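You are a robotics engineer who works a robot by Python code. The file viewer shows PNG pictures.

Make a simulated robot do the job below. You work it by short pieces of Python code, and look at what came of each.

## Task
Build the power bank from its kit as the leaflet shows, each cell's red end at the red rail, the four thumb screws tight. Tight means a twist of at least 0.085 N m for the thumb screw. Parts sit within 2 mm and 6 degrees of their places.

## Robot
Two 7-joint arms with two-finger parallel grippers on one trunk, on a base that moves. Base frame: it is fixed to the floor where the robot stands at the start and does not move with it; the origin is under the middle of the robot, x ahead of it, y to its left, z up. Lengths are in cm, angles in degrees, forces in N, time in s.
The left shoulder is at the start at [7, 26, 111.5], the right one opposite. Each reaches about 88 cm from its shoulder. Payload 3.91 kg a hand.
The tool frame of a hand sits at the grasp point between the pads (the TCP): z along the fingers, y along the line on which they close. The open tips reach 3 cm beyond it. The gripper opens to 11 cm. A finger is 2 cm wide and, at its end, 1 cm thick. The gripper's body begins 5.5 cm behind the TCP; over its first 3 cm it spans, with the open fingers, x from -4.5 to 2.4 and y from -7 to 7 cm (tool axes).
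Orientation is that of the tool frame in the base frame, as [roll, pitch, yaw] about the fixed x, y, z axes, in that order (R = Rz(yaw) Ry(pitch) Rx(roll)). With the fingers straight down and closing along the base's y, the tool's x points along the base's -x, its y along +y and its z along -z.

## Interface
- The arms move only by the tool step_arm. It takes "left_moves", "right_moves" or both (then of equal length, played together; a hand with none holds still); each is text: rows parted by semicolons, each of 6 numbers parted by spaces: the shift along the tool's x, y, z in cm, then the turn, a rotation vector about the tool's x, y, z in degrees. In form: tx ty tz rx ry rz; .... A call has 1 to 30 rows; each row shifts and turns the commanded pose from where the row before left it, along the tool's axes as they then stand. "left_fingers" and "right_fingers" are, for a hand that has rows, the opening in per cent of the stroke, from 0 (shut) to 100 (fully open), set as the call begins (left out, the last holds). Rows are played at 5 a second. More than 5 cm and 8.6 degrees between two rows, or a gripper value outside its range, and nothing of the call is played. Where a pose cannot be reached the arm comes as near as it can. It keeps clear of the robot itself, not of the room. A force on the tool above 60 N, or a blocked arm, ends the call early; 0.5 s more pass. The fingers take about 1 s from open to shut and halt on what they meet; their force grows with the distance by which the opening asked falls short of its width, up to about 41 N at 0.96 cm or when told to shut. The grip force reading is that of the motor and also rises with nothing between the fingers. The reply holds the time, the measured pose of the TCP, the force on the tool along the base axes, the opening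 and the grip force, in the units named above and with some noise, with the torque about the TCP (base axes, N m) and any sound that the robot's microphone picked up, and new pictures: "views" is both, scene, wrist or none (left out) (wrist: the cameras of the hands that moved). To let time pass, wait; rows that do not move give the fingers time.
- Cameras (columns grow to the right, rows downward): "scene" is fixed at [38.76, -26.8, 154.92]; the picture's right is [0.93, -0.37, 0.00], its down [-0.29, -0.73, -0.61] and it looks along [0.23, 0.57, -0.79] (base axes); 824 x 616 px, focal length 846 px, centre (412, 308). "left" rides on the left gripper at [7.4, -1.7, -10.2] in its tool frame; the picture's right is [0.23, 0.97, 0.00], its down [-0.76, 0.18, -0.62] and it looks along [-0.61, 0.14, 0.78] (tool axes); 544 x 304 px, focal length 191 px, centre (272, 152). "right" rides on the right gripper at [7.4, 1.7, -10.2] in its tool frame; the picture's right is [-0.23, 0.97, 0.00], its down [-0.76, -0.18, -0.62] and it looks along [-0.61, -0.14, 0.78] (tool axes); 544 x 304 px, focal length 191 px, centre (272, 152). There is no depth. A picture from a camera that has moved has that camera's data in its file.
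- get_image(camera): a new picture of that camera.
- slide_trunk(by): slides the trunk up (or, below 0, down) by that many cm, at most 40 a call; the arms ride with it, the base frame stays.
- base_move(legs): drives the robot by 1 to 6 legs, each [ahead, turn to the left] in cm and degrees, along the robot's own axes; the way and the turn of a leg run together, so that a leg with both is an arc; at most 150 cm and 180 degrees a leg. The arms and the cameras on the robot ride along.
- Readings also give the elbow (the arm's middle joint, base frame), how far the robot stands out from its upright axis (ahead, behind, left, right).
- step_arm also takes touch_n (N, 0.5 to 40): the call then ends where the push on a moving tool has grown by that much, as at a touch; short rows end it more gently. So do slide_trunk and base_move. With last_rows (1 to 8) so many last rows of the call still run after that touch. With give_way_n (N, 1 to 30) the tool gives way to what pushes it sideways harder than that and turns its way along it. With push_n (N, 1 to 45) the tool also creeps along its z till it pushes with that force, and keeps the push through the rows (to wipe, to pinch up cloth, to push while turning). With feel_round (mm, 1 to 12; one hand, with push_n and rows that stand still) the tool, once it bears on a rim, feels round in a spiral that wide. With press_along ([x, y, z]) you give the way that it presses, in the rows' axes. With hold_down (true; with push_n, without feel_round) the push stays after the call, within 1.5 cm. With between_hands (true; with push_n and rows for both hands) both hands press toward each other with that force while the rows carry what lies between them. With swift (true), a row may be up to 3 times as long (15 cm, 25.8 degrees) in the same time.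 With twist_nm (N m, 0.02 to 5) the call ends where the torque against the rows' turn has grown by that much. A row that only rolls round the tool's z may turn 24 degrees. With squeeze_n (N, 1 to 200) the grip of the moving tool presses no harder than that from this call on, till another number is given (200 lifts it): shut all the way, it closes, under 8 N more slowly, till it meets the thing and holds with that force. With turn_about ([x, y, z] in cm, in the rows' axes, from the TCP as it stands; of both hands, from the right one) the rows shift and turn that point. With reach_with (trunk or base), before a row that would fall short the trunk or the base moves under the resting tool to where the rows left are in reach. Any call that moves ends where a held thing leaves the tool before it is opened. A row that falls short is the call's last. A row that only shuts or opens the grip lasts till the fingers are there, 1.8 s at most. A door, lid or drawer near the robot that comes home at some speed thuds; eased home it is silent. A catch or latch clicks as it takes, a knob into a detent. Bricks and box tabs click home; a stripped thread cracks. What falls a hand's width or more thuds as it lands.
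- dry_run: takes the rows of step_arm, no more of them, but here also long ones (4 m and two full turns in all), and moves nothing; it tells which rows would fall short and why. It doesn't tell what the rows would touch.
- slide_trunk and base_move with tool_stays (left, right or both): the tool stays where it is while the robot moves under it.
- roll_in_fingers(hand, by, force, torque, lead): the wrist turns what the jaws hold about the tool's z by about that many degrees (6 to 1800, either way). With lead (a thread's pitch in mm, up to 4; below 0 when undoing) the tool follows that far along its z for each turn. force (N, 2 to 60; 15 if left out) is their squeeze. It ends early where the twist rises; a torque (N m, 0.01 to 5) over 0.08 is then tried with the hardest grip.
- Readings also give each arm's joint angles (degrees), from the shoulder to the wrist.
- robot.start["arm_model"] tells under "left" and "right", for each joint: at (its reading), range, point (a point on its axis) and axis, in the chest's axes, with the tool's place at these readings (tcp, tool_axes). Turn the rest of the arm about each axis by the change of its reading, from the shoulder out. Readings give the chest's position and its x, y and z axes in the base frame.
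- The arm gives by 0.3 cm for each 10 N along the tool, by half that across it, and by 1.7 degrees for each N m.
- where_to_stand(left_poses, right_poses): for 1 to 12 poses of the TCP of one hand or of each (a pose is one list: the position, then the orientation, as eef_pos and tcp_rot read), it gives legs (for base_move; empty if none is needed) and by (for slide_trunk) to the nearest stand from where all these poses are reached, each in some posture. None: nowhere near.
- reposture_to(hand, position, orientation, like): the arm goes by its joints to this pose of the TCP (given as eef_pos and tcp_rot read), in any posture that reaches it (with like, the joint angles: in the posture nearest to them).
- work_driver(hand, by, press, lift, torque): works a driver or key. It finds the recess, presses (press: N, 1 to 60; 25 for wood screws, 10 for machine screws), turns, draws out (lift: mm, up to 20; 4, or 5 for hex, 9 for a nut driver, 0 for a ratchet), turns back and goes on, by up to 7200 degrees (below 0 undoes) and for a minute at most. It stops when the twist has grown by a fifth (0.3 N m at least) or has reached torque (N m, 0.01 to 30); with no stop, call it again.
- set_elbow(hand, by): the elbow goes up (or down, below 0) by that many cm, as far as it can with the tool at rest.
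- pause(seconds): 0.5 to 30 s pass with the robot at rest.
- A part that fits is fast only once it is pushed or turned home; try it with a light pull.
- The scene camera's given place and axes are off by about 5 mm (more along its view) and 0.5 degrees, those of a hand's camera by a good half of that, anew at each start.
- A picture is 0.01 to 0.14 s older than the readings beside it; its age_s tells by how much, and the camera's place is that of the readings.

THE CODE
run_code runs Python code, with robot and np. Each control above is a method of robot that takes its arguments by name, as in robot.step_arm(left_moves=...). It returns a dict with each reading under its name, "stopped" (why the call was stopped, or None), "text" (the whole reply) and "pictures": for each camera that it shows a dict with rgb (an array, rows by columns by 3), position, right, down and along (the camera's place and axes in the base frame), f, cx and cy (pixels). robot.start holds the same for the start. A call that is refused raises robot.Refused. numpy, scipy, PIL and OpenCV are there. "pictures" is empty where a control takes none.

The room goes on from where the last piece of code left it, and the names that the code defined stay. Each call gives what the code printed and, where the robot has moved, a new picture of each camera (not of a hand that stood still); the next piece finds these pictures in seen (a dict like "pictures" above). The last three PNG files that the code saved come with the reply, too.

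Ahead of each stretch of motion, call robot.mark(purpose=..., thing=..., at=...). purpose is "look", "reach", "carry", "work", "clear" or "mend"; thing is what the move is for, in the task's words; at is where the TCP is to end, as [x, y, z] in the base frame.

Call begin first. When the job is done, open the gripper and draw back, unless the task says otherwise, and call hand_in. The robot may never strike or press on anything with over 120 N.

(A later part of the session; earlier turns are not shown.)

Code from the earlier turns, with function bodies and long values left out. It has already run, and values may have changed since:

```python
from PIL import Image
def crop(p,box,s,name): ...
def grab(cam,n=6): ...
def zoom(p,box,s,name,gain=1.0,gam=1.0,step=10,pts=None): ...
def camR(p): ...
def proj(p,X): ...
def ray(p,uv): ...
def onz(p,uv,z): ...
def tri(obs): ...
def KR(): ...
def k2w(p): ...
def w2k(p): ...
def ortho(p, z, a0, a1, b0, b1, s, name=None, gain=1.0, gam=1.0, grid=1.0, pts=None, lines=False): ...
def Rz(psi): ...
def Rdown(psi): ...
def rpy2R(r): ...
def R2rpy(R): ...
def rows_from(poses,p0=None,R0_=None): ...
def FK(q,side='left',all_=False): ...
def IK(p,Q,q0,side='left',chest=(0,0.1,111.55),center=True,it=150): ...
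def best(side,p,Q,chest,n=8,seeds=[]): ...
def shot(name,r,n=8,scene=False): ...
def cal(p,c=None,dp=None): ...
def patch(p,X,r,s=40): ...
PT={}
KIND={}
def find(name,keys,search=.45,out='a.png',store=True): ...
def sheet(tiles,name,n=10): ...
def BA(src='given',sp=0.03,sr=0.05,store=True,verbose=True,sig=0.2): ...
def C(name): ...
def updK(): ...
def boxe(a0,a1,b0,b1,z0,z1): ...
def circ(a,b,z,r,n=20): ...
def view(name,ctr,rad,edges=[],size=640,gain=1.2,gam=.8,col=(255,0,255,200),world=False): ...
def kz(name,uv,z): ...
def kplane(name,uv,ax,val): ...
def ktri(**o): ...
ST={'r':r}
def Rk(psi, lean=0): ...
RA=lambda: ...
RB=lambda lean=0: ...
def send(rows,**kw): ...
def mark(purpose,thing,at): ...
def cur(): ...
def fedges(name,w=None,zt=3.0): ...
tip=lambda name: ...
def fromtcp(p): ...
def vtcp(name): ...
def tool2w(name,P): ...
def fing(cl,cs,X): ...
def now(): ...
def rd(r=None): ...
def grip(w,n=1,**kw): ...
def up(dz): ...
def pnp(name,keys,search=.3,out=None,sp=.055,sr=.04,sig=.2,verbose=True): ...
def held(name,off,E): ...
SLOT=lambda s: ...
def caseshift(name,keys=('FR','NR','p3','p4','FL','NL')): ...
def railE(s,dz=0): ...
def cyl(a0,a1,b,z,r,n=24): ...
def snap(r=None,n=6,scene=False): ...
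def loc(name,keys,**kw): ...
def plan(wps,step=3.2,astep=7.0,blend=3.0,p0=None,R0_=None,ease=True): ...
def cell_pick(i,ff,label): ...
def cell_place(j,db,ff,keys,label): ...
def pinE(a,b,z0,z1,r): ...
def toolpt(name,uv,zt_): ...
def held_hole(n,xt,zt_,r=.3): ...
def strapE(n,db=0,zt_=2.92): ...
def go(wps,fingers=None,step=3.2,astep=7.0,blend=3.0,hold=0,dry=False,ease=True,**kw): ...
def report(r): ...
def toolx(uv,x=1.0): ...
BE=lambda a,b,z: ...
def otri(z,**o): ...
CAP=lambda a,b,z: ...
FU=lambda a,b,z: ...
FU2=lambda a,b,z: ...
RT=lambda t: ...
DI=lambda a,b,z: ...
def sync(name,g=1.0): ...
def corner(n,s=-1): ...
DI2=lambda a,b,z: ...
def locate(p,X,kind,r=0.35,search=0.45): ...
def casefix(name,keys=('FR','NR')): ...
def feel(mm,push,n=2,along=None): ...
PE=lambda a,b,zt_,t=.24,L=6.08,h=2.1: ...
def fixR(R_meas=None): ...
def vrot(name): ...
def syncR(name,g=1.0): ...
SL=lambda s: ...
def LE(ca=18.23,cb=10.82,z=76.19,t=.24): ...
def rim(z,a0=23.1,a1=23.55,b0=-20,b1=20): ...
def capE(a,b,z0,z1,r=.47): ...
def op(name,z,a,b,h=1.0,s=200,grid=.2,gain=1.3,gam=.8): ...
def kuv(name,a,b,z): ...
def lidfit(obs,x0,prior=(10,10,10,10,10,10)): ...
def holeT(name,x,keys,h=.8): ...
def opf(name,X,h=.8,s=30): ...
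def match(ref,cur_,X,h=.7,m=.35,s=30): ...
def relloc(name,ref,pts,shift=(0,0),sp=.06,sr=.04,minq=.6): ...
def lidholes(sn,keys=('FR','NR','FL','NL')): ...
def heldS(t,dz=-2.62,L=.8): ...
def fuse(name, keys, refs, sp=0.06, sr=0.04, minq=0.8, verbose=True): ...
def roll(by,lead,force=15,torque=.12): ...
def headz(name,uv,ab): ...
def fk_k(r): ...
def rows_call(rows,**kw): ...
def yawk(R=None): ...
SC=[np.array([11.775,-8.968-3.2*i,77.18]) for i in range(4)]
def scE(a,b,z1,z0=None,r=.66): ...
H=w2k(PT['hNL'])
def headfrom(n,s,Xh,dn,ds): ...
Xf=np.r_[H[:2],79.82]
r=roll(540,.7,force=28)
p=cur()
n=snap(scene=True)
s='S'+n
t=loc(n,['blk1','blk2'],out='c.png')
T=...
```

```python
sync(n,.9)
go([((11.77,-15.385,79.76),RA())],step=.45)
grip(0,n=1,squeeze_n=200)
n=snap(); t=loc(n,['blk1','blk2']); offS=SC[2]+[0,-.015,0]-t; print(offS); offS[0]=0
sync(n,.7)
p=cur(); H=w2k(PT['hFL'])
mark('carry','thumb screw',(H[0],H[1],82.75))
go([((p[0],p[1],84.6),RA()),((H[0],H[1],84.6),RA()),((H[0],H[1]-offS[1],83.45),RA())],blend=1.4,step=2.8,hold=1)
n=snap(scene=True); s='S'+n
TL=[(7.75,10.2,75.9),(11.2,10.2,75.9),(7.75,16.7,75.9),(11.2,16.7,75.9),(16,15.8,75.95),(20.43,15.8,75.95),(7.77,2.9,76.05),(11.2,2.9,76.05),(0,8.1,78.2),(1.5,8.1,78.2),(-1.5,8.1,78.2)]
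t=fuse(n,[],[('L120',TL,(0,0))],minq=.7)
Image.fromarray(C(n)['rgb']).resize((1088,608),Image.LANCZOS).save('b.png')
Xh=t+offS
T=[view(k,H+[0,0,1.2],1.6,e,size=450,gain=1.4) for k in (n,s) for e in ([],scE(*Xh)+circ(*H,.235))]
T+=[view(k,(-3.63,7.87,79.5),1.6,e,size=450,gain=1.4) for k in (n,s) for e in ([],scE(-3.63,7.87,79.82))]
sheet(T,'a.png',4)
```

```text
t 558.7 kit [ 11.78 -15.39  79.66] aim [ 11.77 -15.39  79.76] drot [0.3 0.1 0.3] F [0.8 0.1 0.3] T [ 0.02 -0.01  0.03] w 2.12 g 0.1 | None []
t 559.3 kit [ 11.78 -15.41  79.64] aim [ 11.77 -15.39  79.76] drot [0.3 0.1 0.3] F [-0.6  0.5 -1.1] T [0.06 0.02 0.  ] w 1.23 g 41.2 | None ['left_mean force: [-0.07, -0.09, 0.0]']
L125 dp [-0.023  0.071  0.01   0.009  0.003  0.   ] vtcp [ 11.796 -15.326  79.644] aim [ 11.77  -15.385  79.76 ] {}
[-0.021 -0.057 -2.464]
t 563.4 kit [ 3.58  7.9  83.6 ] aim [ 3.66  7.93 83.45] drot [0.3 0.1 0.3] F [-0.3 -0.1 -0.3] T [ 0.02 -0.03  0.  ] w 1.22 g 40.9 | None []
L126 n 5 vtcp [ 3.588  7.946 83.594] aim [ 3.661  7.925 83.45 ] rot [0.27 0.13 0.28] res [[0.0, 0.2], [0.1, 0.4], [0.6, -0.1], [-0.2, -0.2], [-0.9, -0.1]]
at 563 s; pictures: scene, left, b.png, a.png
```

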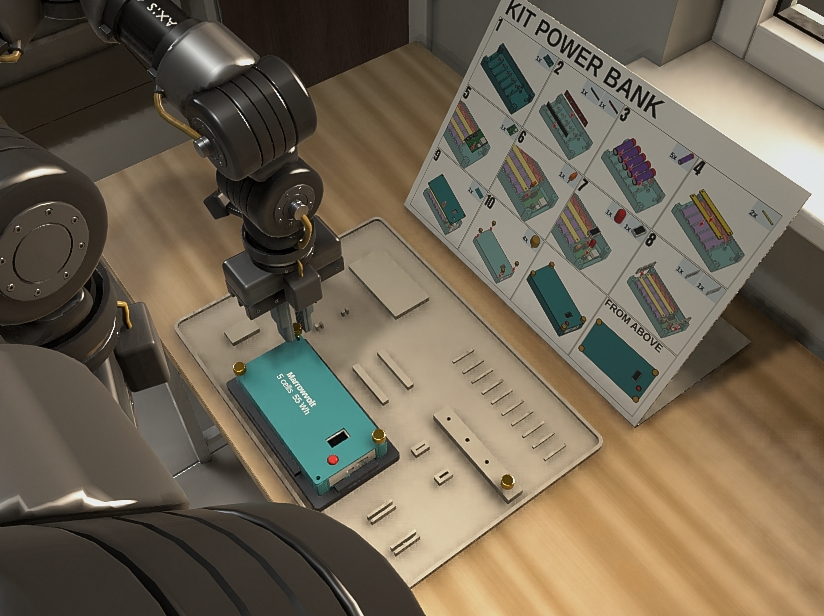

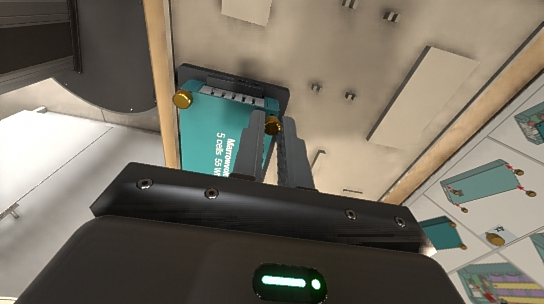

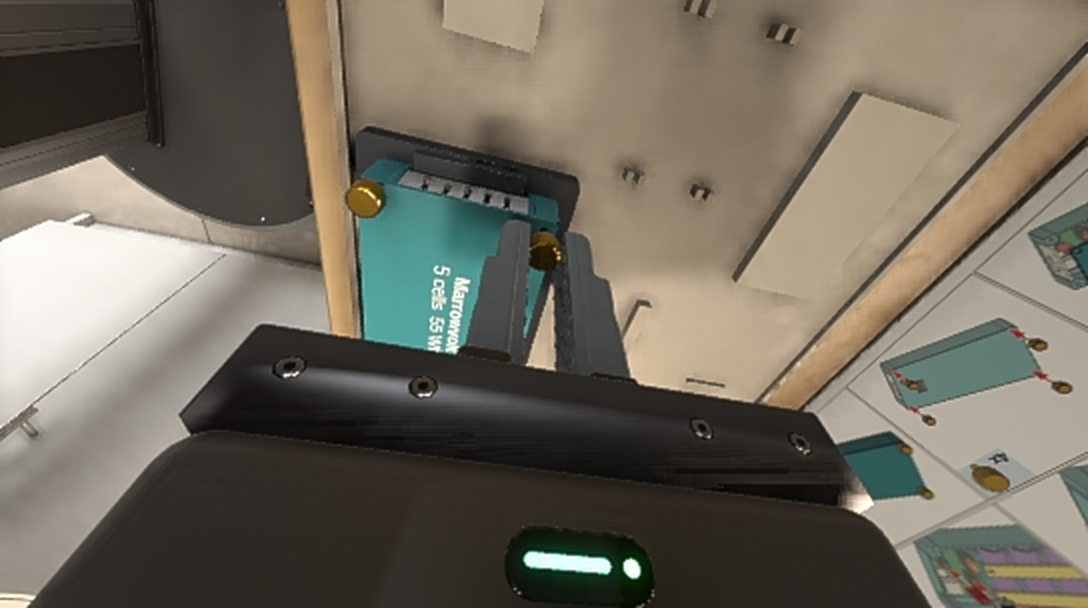

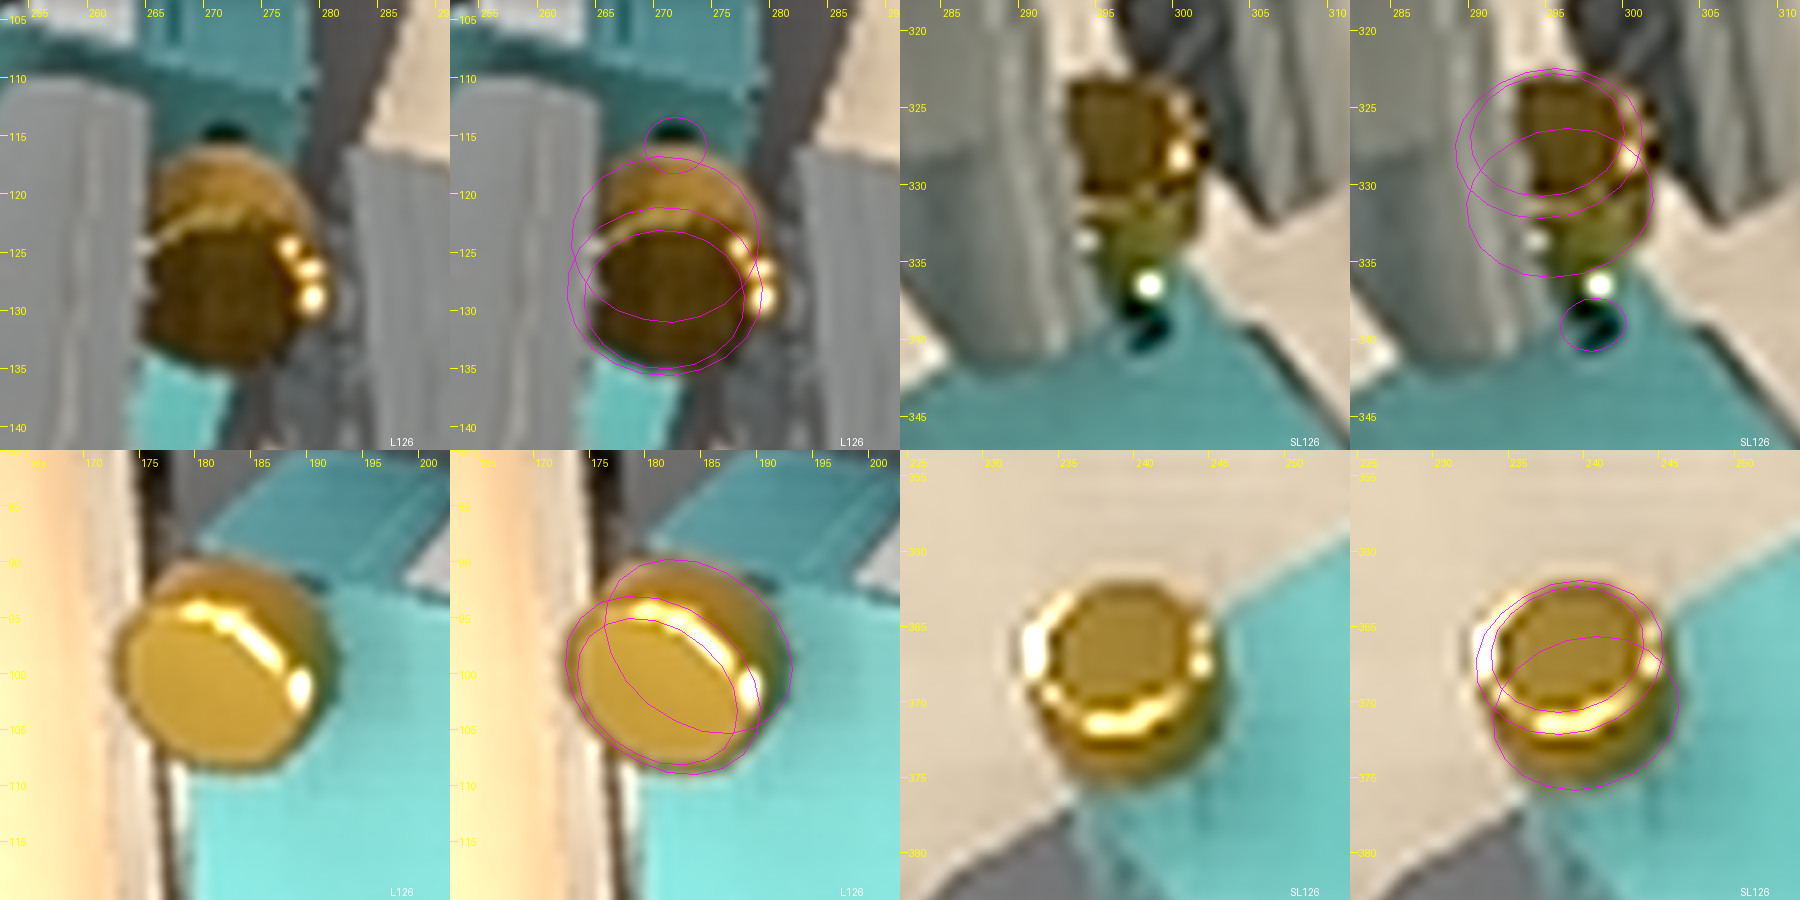

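```python
Xh,e=headfrom(n,s,Xh,(.3,-.3),(.1,.0)); print(Xh,e,Xh-t,H)
offS=Xh-t; ST['p']=k2w(t)
tg=np.r_[H[:2]+[-.005,-.005]-offS[:2],83.45]
go([(tg,RA()),((tg[0],tg[1],82.3),RA())],step=.12,ease=False,touch_n=3,blend=.02)
n=snap(scene=True); s='S'+n
t=fuse(n,[],[('L126',TL,(0,0))],minq=.7); Xh=t+offS; print(t,Xh)
T=[view(k,H+[0,0,1.0],1.4,scE(*Xh),size=600,gain=1.4) for k in (n,s)]
sheet(T,'a.png',2)
```

```text
[ 3.607  7.904 81.1  ] 0.0 [ 0.019 -0.043 -2.494] [ 3.661  7.868 78.829]
t 565.8 kit [ 3.62  7.87 82.62] aim [ 3.64  7.91 82.3 ] drot [0.3 0.1 0.3] F [-0.1 -0.3 -0.2] T [ 0.03 -0.03 -0.01] w 1.2 g 41.5 | TOUCH stopped in row 10  []
L127 n 9 vtcp [ 3.622  7.868 82.622] aim [ 3.637  7.906 82.619] rot [0.3  0.09 0.34] res [[-0.2, -0.1], [-0.1, -0.1], [-0.1, -0.2], [-0.1, 0.1], [0.3, 0.0], [-0.4, 0.3], [0.3, -0.1], [0.6, -0.1], [-0.2, 0.4]]
[ 3.622  7.868 82.622] [ 3.641  7.826 80.128]
at 566 s; pictures: scene, left, a.png
```

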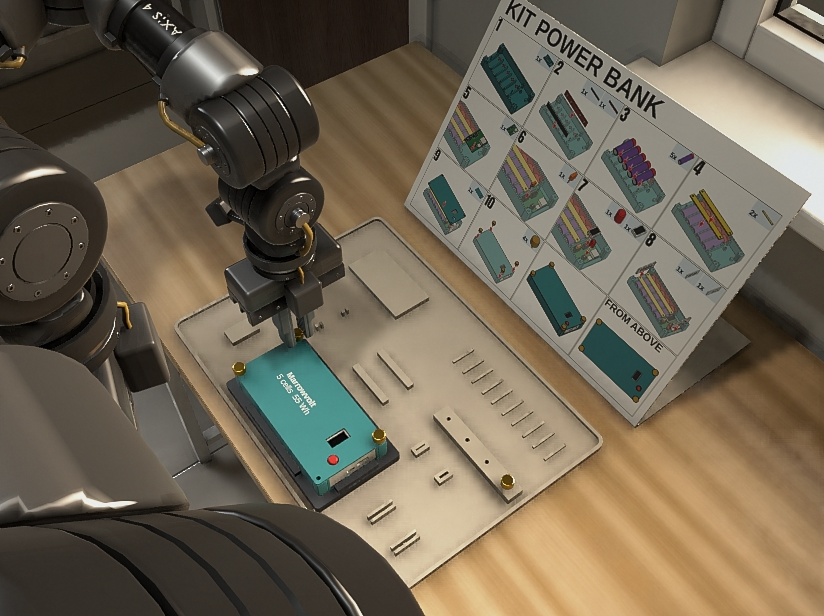

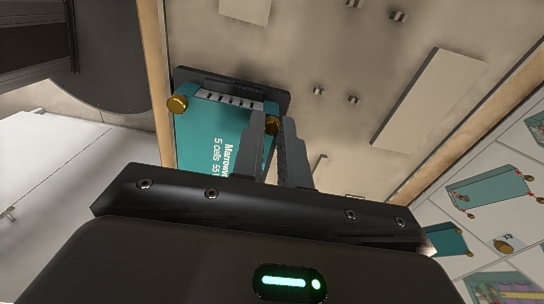

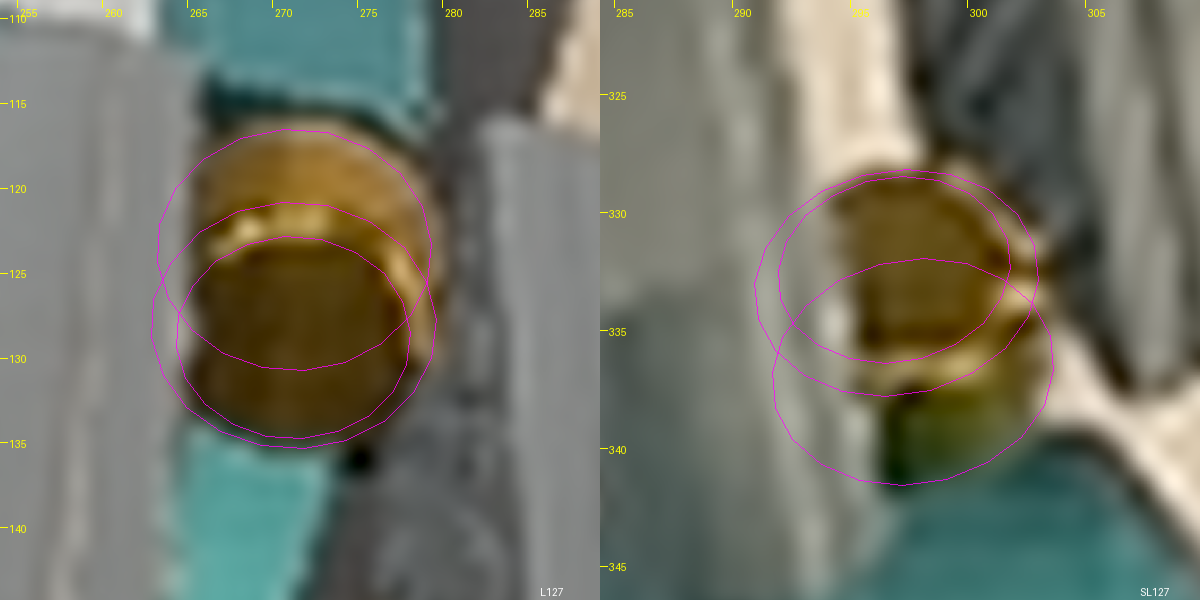

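```python
mark('work','thumb screw',(t[0],t[1],82.22))
p=cur()
go([(p-[0,0,.09],RA())],step=.12,ease=False)
r=roll(1150,.62,force=28)
print(r['left_tcp_rot'], r['left_joint angles'])
fixR(); ST['p']=np.array(ST['r']['left_eef_pos'],float)
n=snap(scene=True); s='S'+n
Xf=np.r_[H[:2],79.82]
T=[view(k,H+[0,0,.8],1.5,scE(*Xf),size=600,gain=1.4) for k in (n,s)]
sheet(T,'a.png',2)
```

```text
t 566.2 kit [ 3.62  7.86 82.62] aim [ 3.64  7.91 82.53] drot [ 0.5 -0.1  0.1] F [0.5 1.  3.8] T [ 0.04 -0.05 -0.04] w 1.2 g 41.0 | None []
t 632.3 kit [ 3.61  7.82 82.19] aim [ 3.64  7.91 82.53] drot [  0.5   0.2 -70.4] F [0.3 0.8 0.1] T [-0.    0.02  0.03] w 2.16 g 0.1 | None ['left_mean force: [-0.19, -0.32, 0.21]', 'fingers rolled: 1150.0', 'strokes: 8']
[-179.6, -0.3, 34.0] [91.2, 43.5, -96.7, 112.1, -84.6, -1.6, 12.6]
at 633 s; pictures: scene, left, a.png
```

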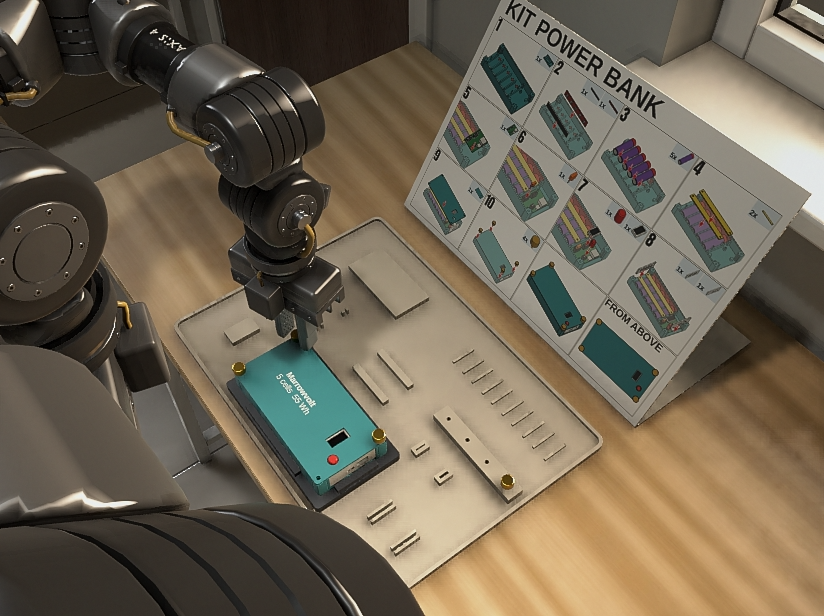

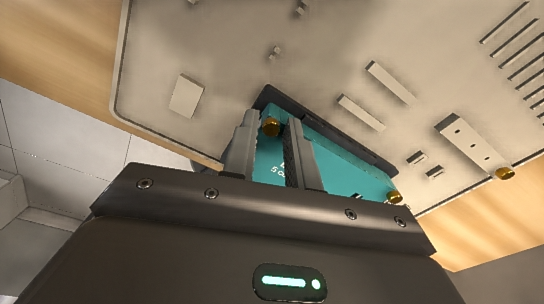

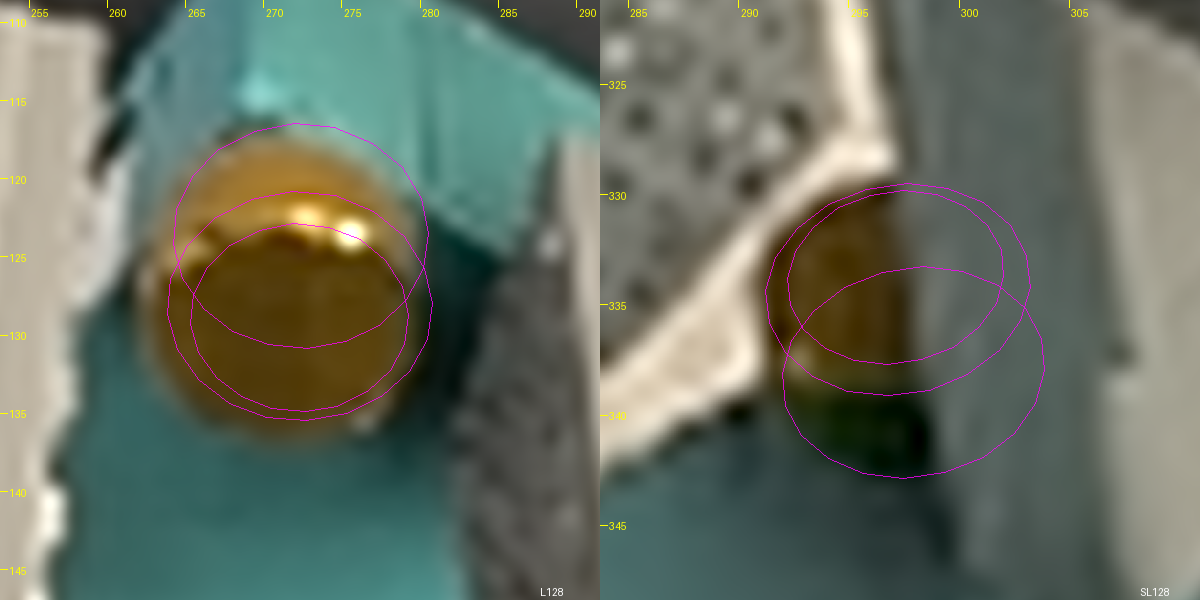

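```python
r=roll(720,.45,force=28)
print(r['left_tcp_rot'], r['left_joint angles'])
fixR(); ST['p']=np.array(ST['r']['left_eef_pos'],float)
n=snap(scene=True); s='S'+n
T=[view(k,H+[0,0,.8],1.5,scE(*Xf),size=600,gain=1.4) for k in (n,s)]
sheet(T,'a.png',2)
```

```text
t 656.8 kit [ 3.6   7.93 82.17] aim [ 3.61  7.82 82.19] drot [   0.     0.7 -107.3] F [-0.   0.2 -0.4] T [-0.   -0.01 -0.01] w 2.17 g 0.0 | the twist at the wrist rose to the torque asked for ['left_mean force: [0.04, -0.34, 0.19]', 'fingers rolled: 295.0', 'strokes: 4', 'stopped: the twist at the wrist rose to the torque asked for']
[-179.9, 0.2, -73.3] [91.0, 43.6, -96.7, 112.0, -84.5, -1.7, -95.1]
at 657 s; pictures: scene, left, a.png
```

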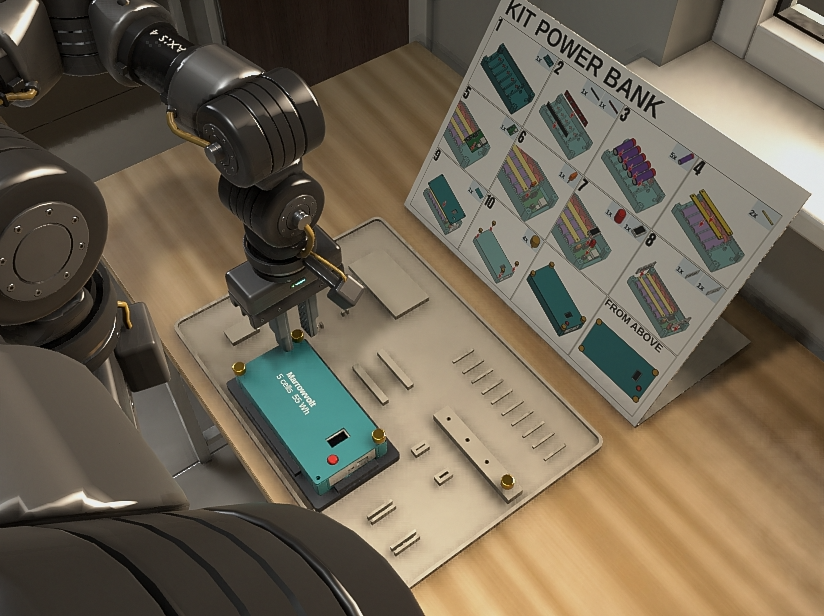

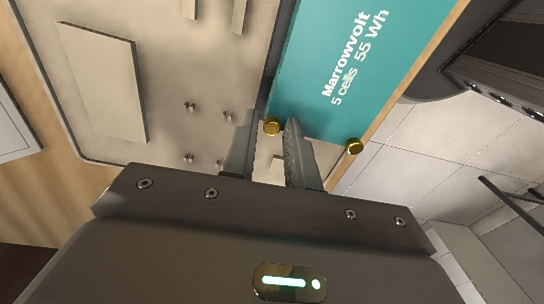

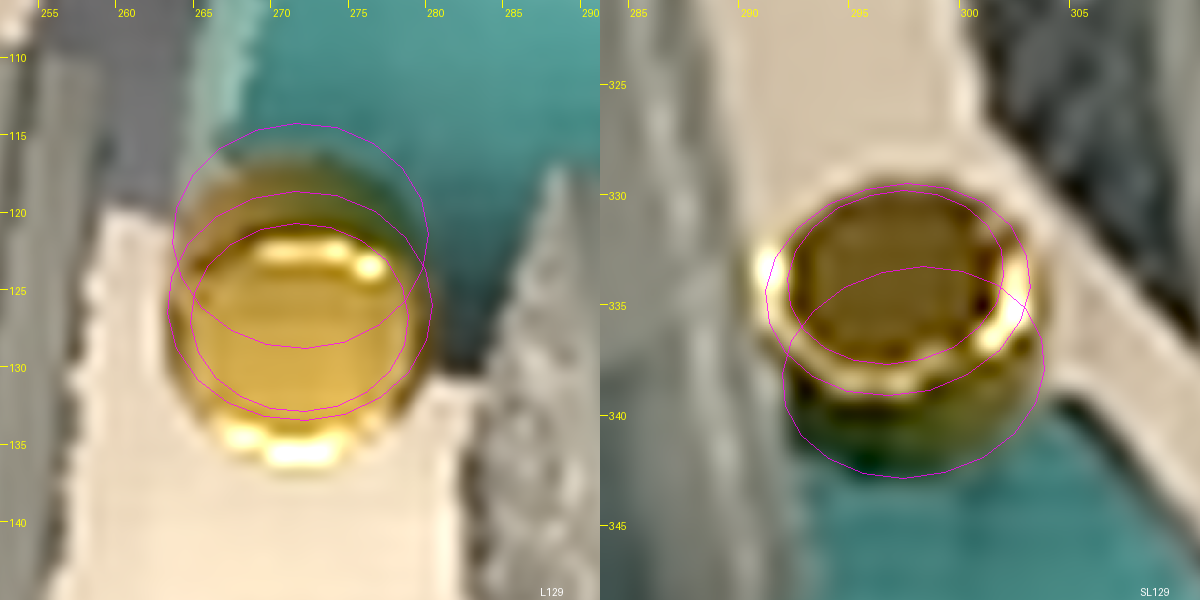

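```python
ST['p']=k2w([3.62,7.88,82.2])
PT['blk3']=k2w([11.784,-15.368,76.177]); KIND['blk3']=('dark',.35)
mark('reach','thumb screw',SC[3]+[0,0,2.7])
p=cur(); y=yawk(); print(y)
def Ryaw(y): return Rk(y-180)
print(yawk(Ryaw(90)),yawk(Ryaw(0)))
go([((p[0],p[1],84.6),Ryaw(y+12)),((7.7,-5.4,84.8),Ryaw(0)),((SC[3][0],SC[3][1],83.8),Ryaw(80)),((SC[3][0],SC[3][1],80.8),RA())],blend=1.3,astep=8.2,hold=1)
n=snap(scene=True); s='S'+n
lidholes(s,('NR',))
t=loc(n,['blk2','blk3'],out='c.png'); print(t,vrot(n))
T=[view(n,X-[0,0,.3],1.2,scE(*X),size=450,gain=1.5) for X in SC[3:4]]+[view(s,(a,b,79.3),1.5,scE(a,b,79.82),size=450) for a,b in ((-3.63,7.87),(3.655,7.85),(3.58,-7.83))]
sheet(T,'a.png',4)
```

```text
-87.66729975194444
90.00000000000001 5.5948944647358796e-15
t 662.5 kit [ 11.84 -18.56  80.56] aim [ 11.77 -18.57  80.8 ] drot [ 0.1  0.1 -0.1] F [ 0.4 -0.9 -0.5] T [-0.01 -0.02  0.  ] w 2.17 g 0.1 | None []
NR [-3.708 -7.77  78.83 ] 
L130 dp [-0.073  0.028  0.031  0.002  0.009 -0.003] vtcp [ 11.801 -18.454  80.547] aim [ 11.775 -18.568  80.8  ] {}
[ 11.801 -18.454  80.547] [ 0.1   0.1  -0.03]
at 663 s; pictures: scene, left, c.png, a.png
```

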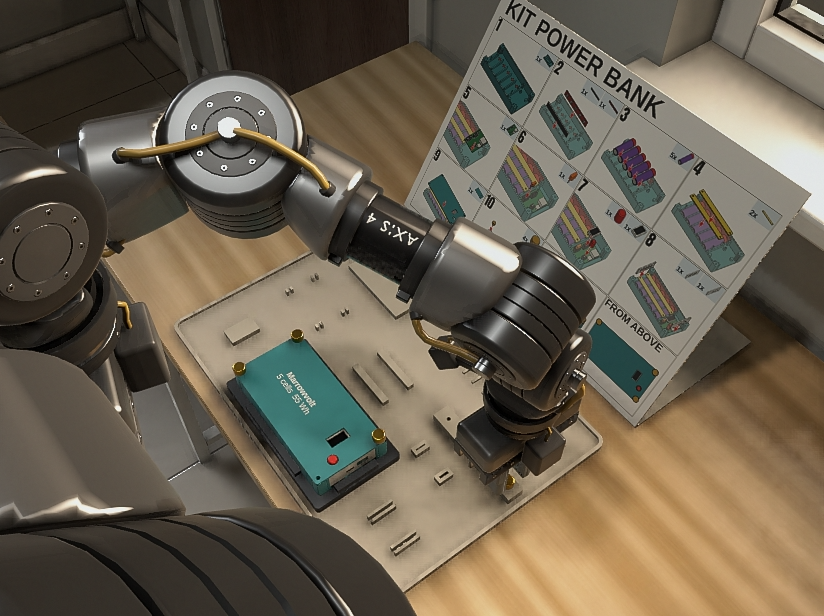

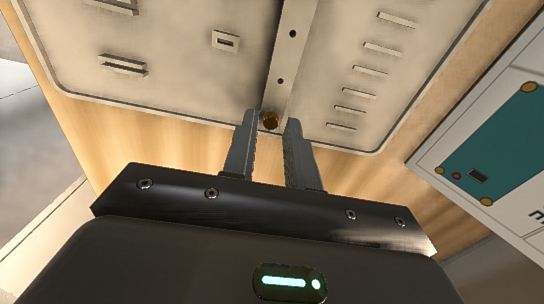

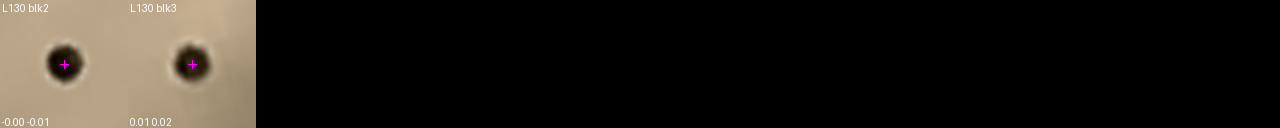

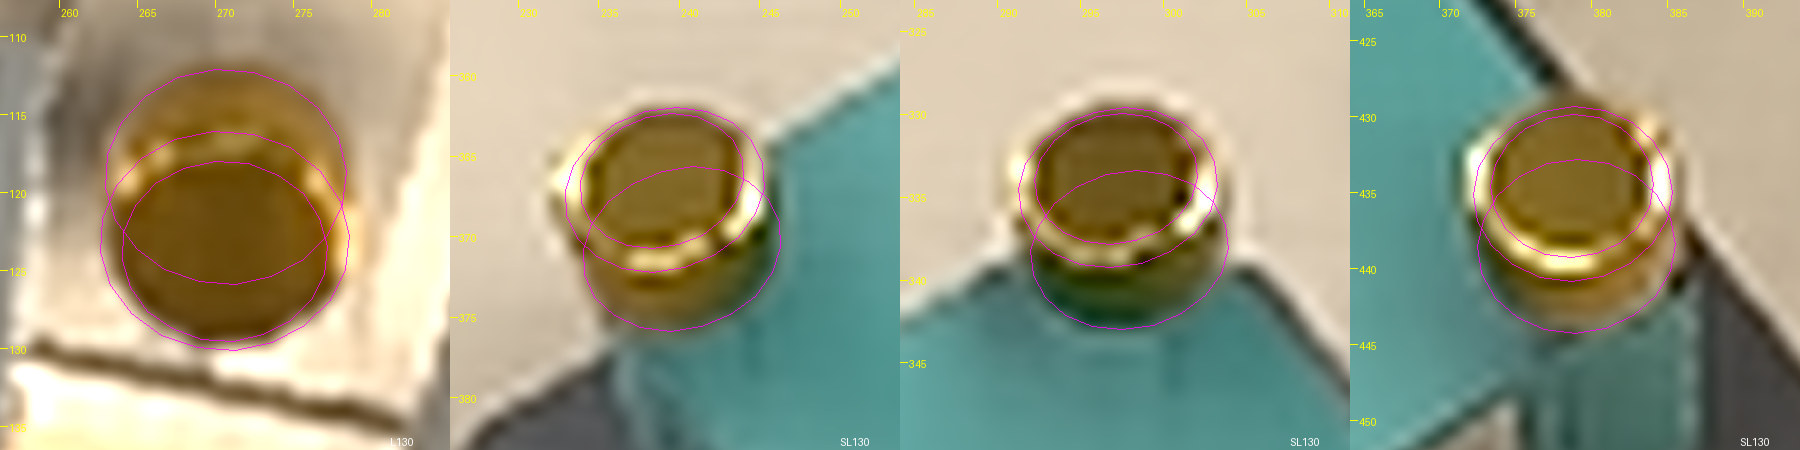

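```python
sync(n,.9)
go([((11.78,-18.555,79.88),RA())],step=.4,hold=1)
n=snap(); t=loc(n,['blk2','blk3']); print(t)
sheet([view(n,SC[3]-[0,0,.3],1.2,scE(t[0],t[1],77.18),size=500,gain=1.5)],'a.png',1)
```

```text
t 663.6 kit [ 11.76 -18.56  79.97] aim [ 11.78 -18.56  79.88] drot [ 0.1  0.1 -0.2] F [-0.1  0.2  0.5] T [ 0.    0.   -0.02] w 2.17 g 0.0 | None []
L131 dp [ 0.053  0.041  0.001  0.005 -0.007  0.003] vtcp [ 11.719 -18.544  79.973] aim [ 11.78  -18.555  79.88 ] {}
[ 11.719 -18.544  79.973]
at 664 s; pictures: scene, left, a.png
```

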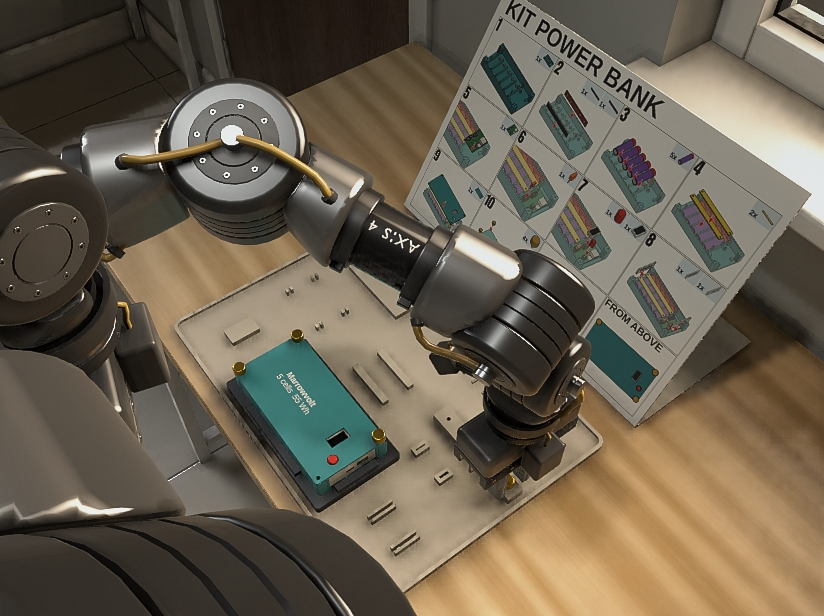

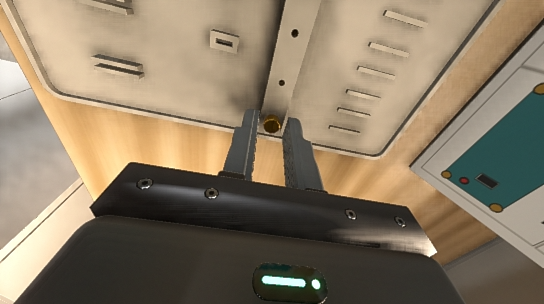

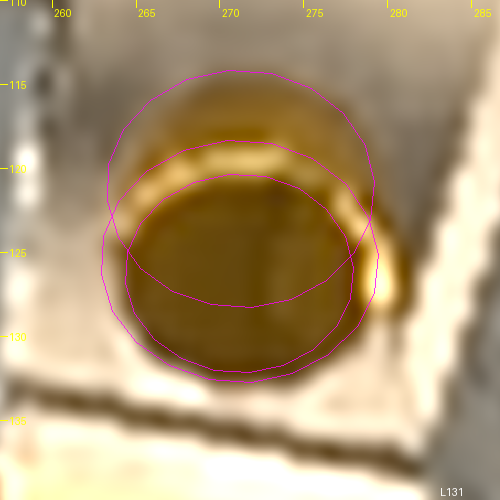

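```python
sync(n,1)
go([((11.765,-18.555,79.80),RA())],step=.4,hold=1)
grip(0,n=1,squeeze_n=200)
n=snap(); t=loc(n,['blk2','blk3']); offS=SC[3]-t; print(t,offS); offS[0]=0
sheet([view(n,SC[3]-[0,0,.3],1.2,scE(t[0],t[1],77.18),size=500,gain=1.5)],'a.png',1)
```

```text
t 664.1 kit [ 11.75 -18.72  79.75] aim [ 11.77 -18.56  79.8 ] drot [ 0.1  0.1 -0.2] F [0.6 0.  0.5] T [ 0.04  0.01 -0.02] w 2.17 g 0.0 | None []
t 664.7 kit [ 11.89 -18.78  79.86] aim [ 11.77 -18.56  79.8 ] drot [ 0.2  0.1 -0.2] F [-0.9  0.6  1. ] T [ 0.02  0.   -0.02] w 1.19 g 40.7 | None ['left_mean force: [-0.09, 0.06, 0.1]']
L132 dp [-0.042  0.085  0.006  0.01   0.005  0.   ] vtcp [ 11.823 -18.626  79.789] aim [ 11.765 -18.555  79.8  ] {}
[ 11.823 -18.626  79.789] [-0.048  0.058 -2.609]
at 665 s; pictures: scene, left, a.png
```

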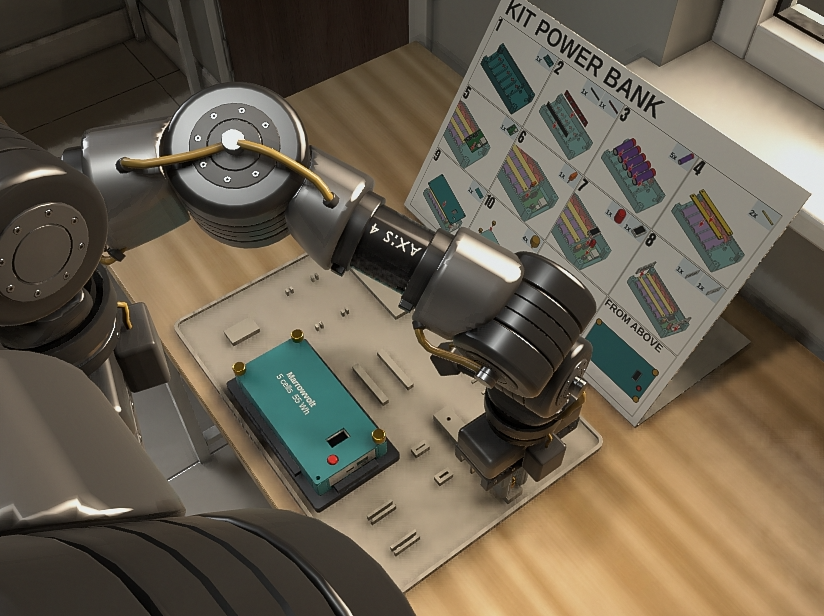

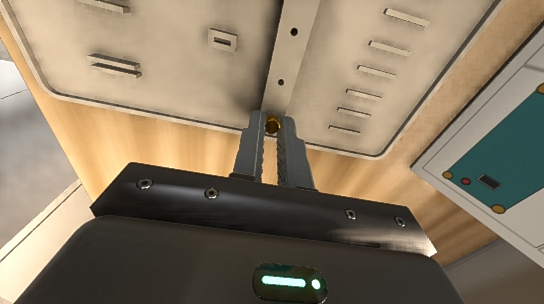

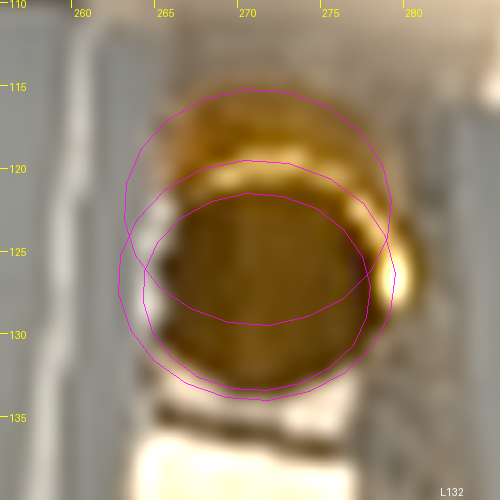

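```python
sync(n,.7); offS[1]=.045
p=cur(); H=w2k(PT['hNR'])
mark('carry','thumb screw',(H[0],H[1],82.75))
go([((p[0],p[1],84.4),RA()),((H[0],H[1],84.5),RA()),((H[0],H[1]-offS[1],83.55),RA())],blend=1.4,step=2.6,hold=1)
n=snap(scene=True); s='S'+n
TW=[(.35,-5.2,78.6),(-1.43,-7.0,79.0),(0,1.5,78.83),(-.5,-.5,78.83),(7.77,-2.9,76.05),(11.2,-2.9,76.05),(11.78,-8.97,76.18),(7.5,-9.7,75.8)]
t=fuse(n,['blk1'],[('L117',TW,(0,0))],minq=.7)
Image.fromarray(C(n)['rgb']).resize((1088,608),Image.LANCZOS).save('b.png')
Xh=t+offS
T=[view(k,H+[0,0,1.2],1.6,e,size=450,gain=1.4) for k in (n,s) for e in ([],scE(*Xh)+circ(*H,.235))]
T+=[view(k,(3.58,-7.82,79.5),1.6,e,size=450,gain=1.4) for k in (n,s) for e in ([],scE(3.58,-7.82,79.82))]
sheet(T,'a.png',4)
```

```text
t 668.6 kit [-3.68 -7.88 83.7 ] aim [-3.71 -7.82 83.55] drot [ 0.1  0.1 -0.2] F [-0.5  0.  -0.2] T [ 0.01 -0.01  0.02] w 1.19 g 41.1 | None []
L133 n 5 vtcp [-3.551 -7.766 83.664] aim [-3.708 -7.815 83.55 ] rot [ 0.11  0.11 -0.17] res [[-0.0, -0.2], [0.4, 0.8], [0.3, -0.0], [0.1, 0.1], [-0.5, -0.1]]
at 669 s; pictures: scene, left, b.png, a.png
```

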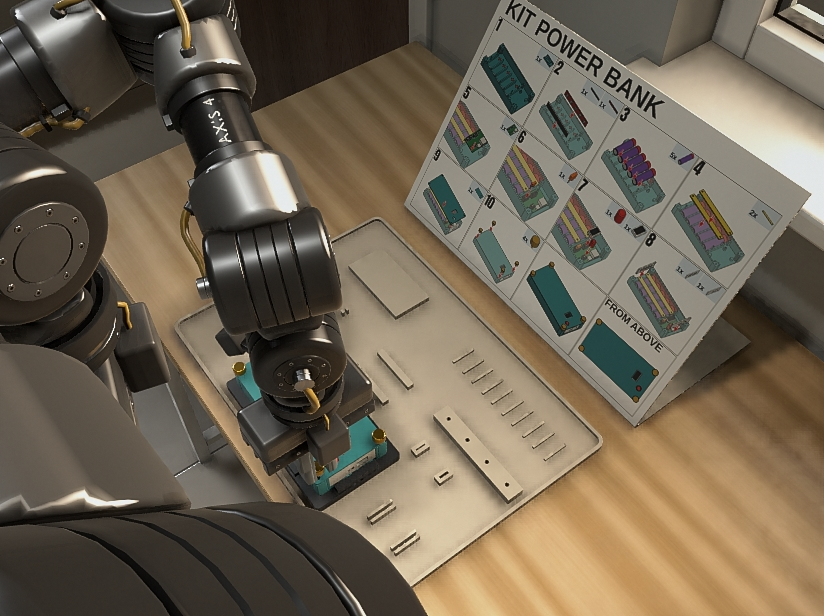

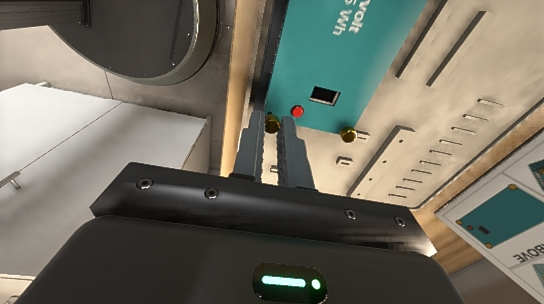

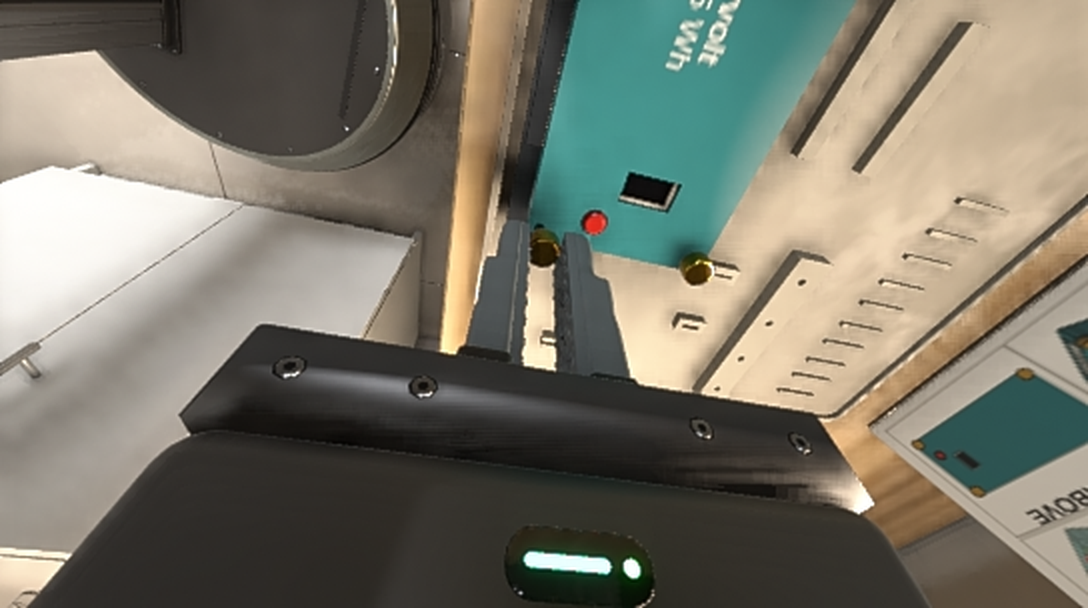

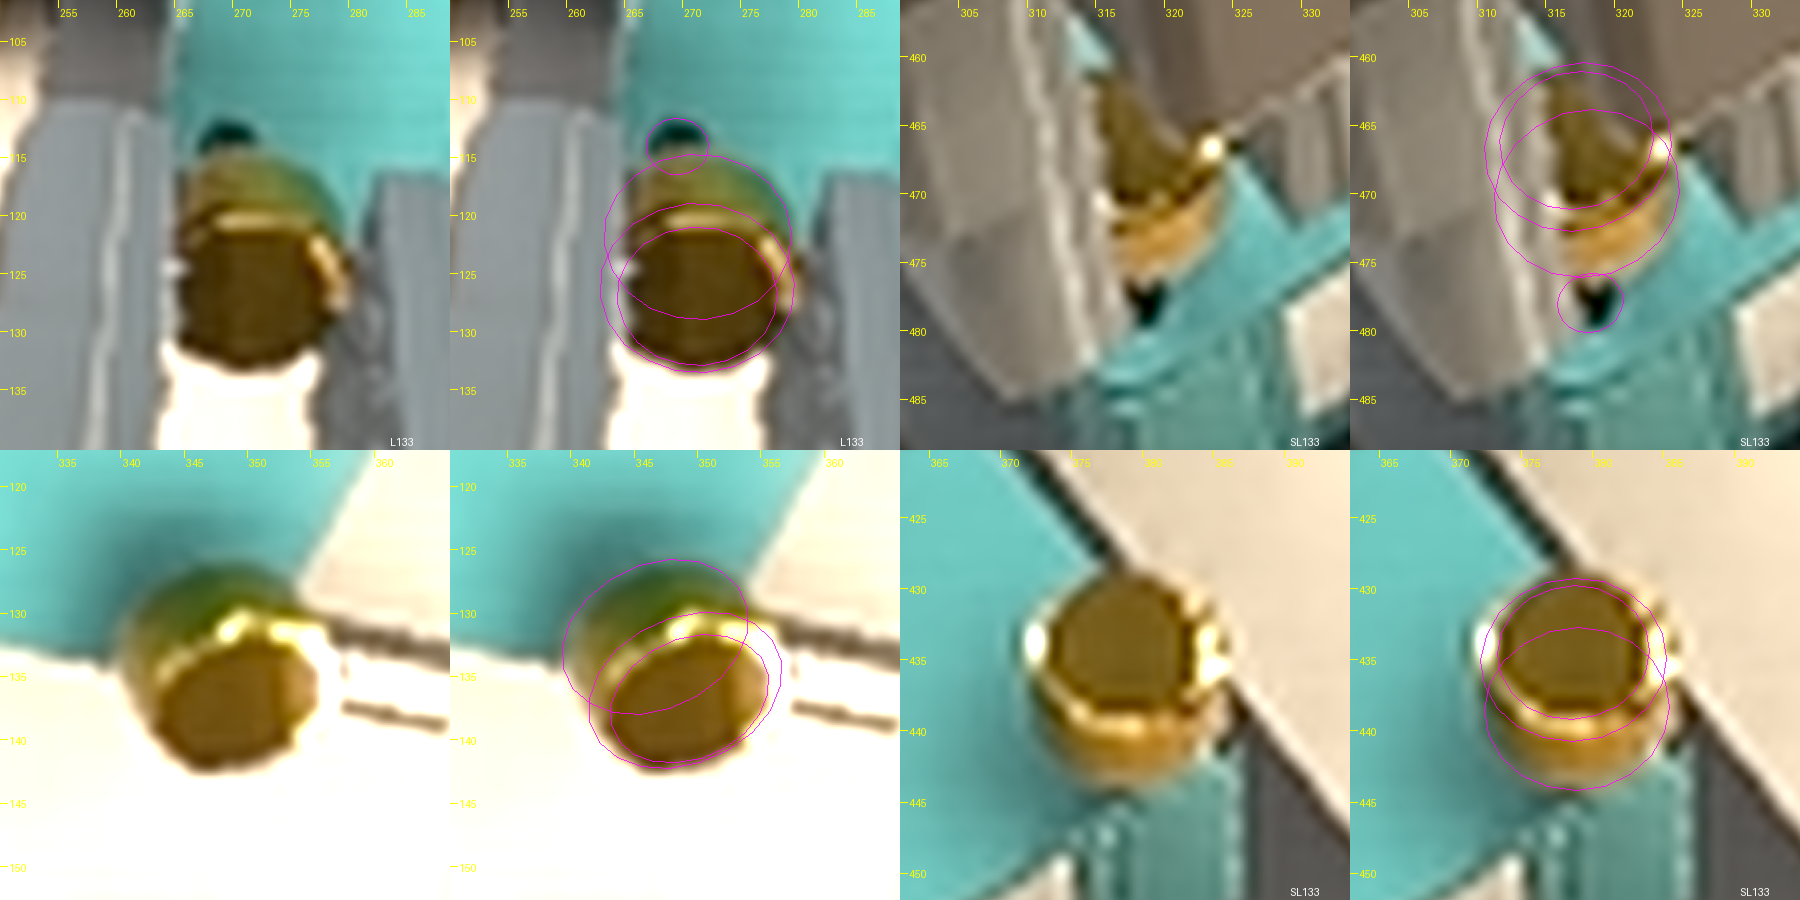

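```python
Xh,e=headfrom(n,s,Xh,(0,.1),(-.1,.25)); print(Xh,e,Xh-t,H)
offS=Xh-t; ST['p']=k2w(t)
tg=np.r_[H[:2]+[.005,-.01]-offS[:2],83.55]
go([(tg,RA()),((tg[0],tg[1],82.45),RA())],step=.12,ease=False,touch_n=3,blend=.02)
n=snap(scene=True); s='S'+n
t=fuse(n,['blk1'],[('L133',TW,(0,0))],minq=.7); Xh=t+offS; print(t,Xh)
T=[view(k,H+[0,0,1.0],1.4,scE(*Xh),size=600,gain=1.4) for k in (n,s)]
sheet(T,'a.png',2)
```

```text
[-3.56  -7.733 81.046] 0.1 [-0.008  0.033 -2.618] [-3.708 -7.77  78.83 ]
t 670.8 kit [-3.81 -7.91 82.89] aim [-3.69 -7.81 82.45] drot [ 0.1 -0.  -0.2] F [ 0.6  0.2 -2.8] T [-0.03 -0.08 -0.01] w 1.18 g 40.8 | TOUCH stopped in row 8 ( []
L134 n 8 vtcp [-3.73  -7.838 82.784] aim [-3.695 -7.813 82.887] rot [ 0.08 -0.02 -0.12] res [[0.0, -0.1], [-0.3, -0.3], [0.2, -0.2], [0.0, 0.3], [0.3, 0.1], [0.2, 0.1], [0.0, 0.1], [-0.3, -0.1]]
[-3.73  -7.838 82.784] [-3.739 -7.805 80.165]
at 671 s; pictures: scene, left, a.png
```

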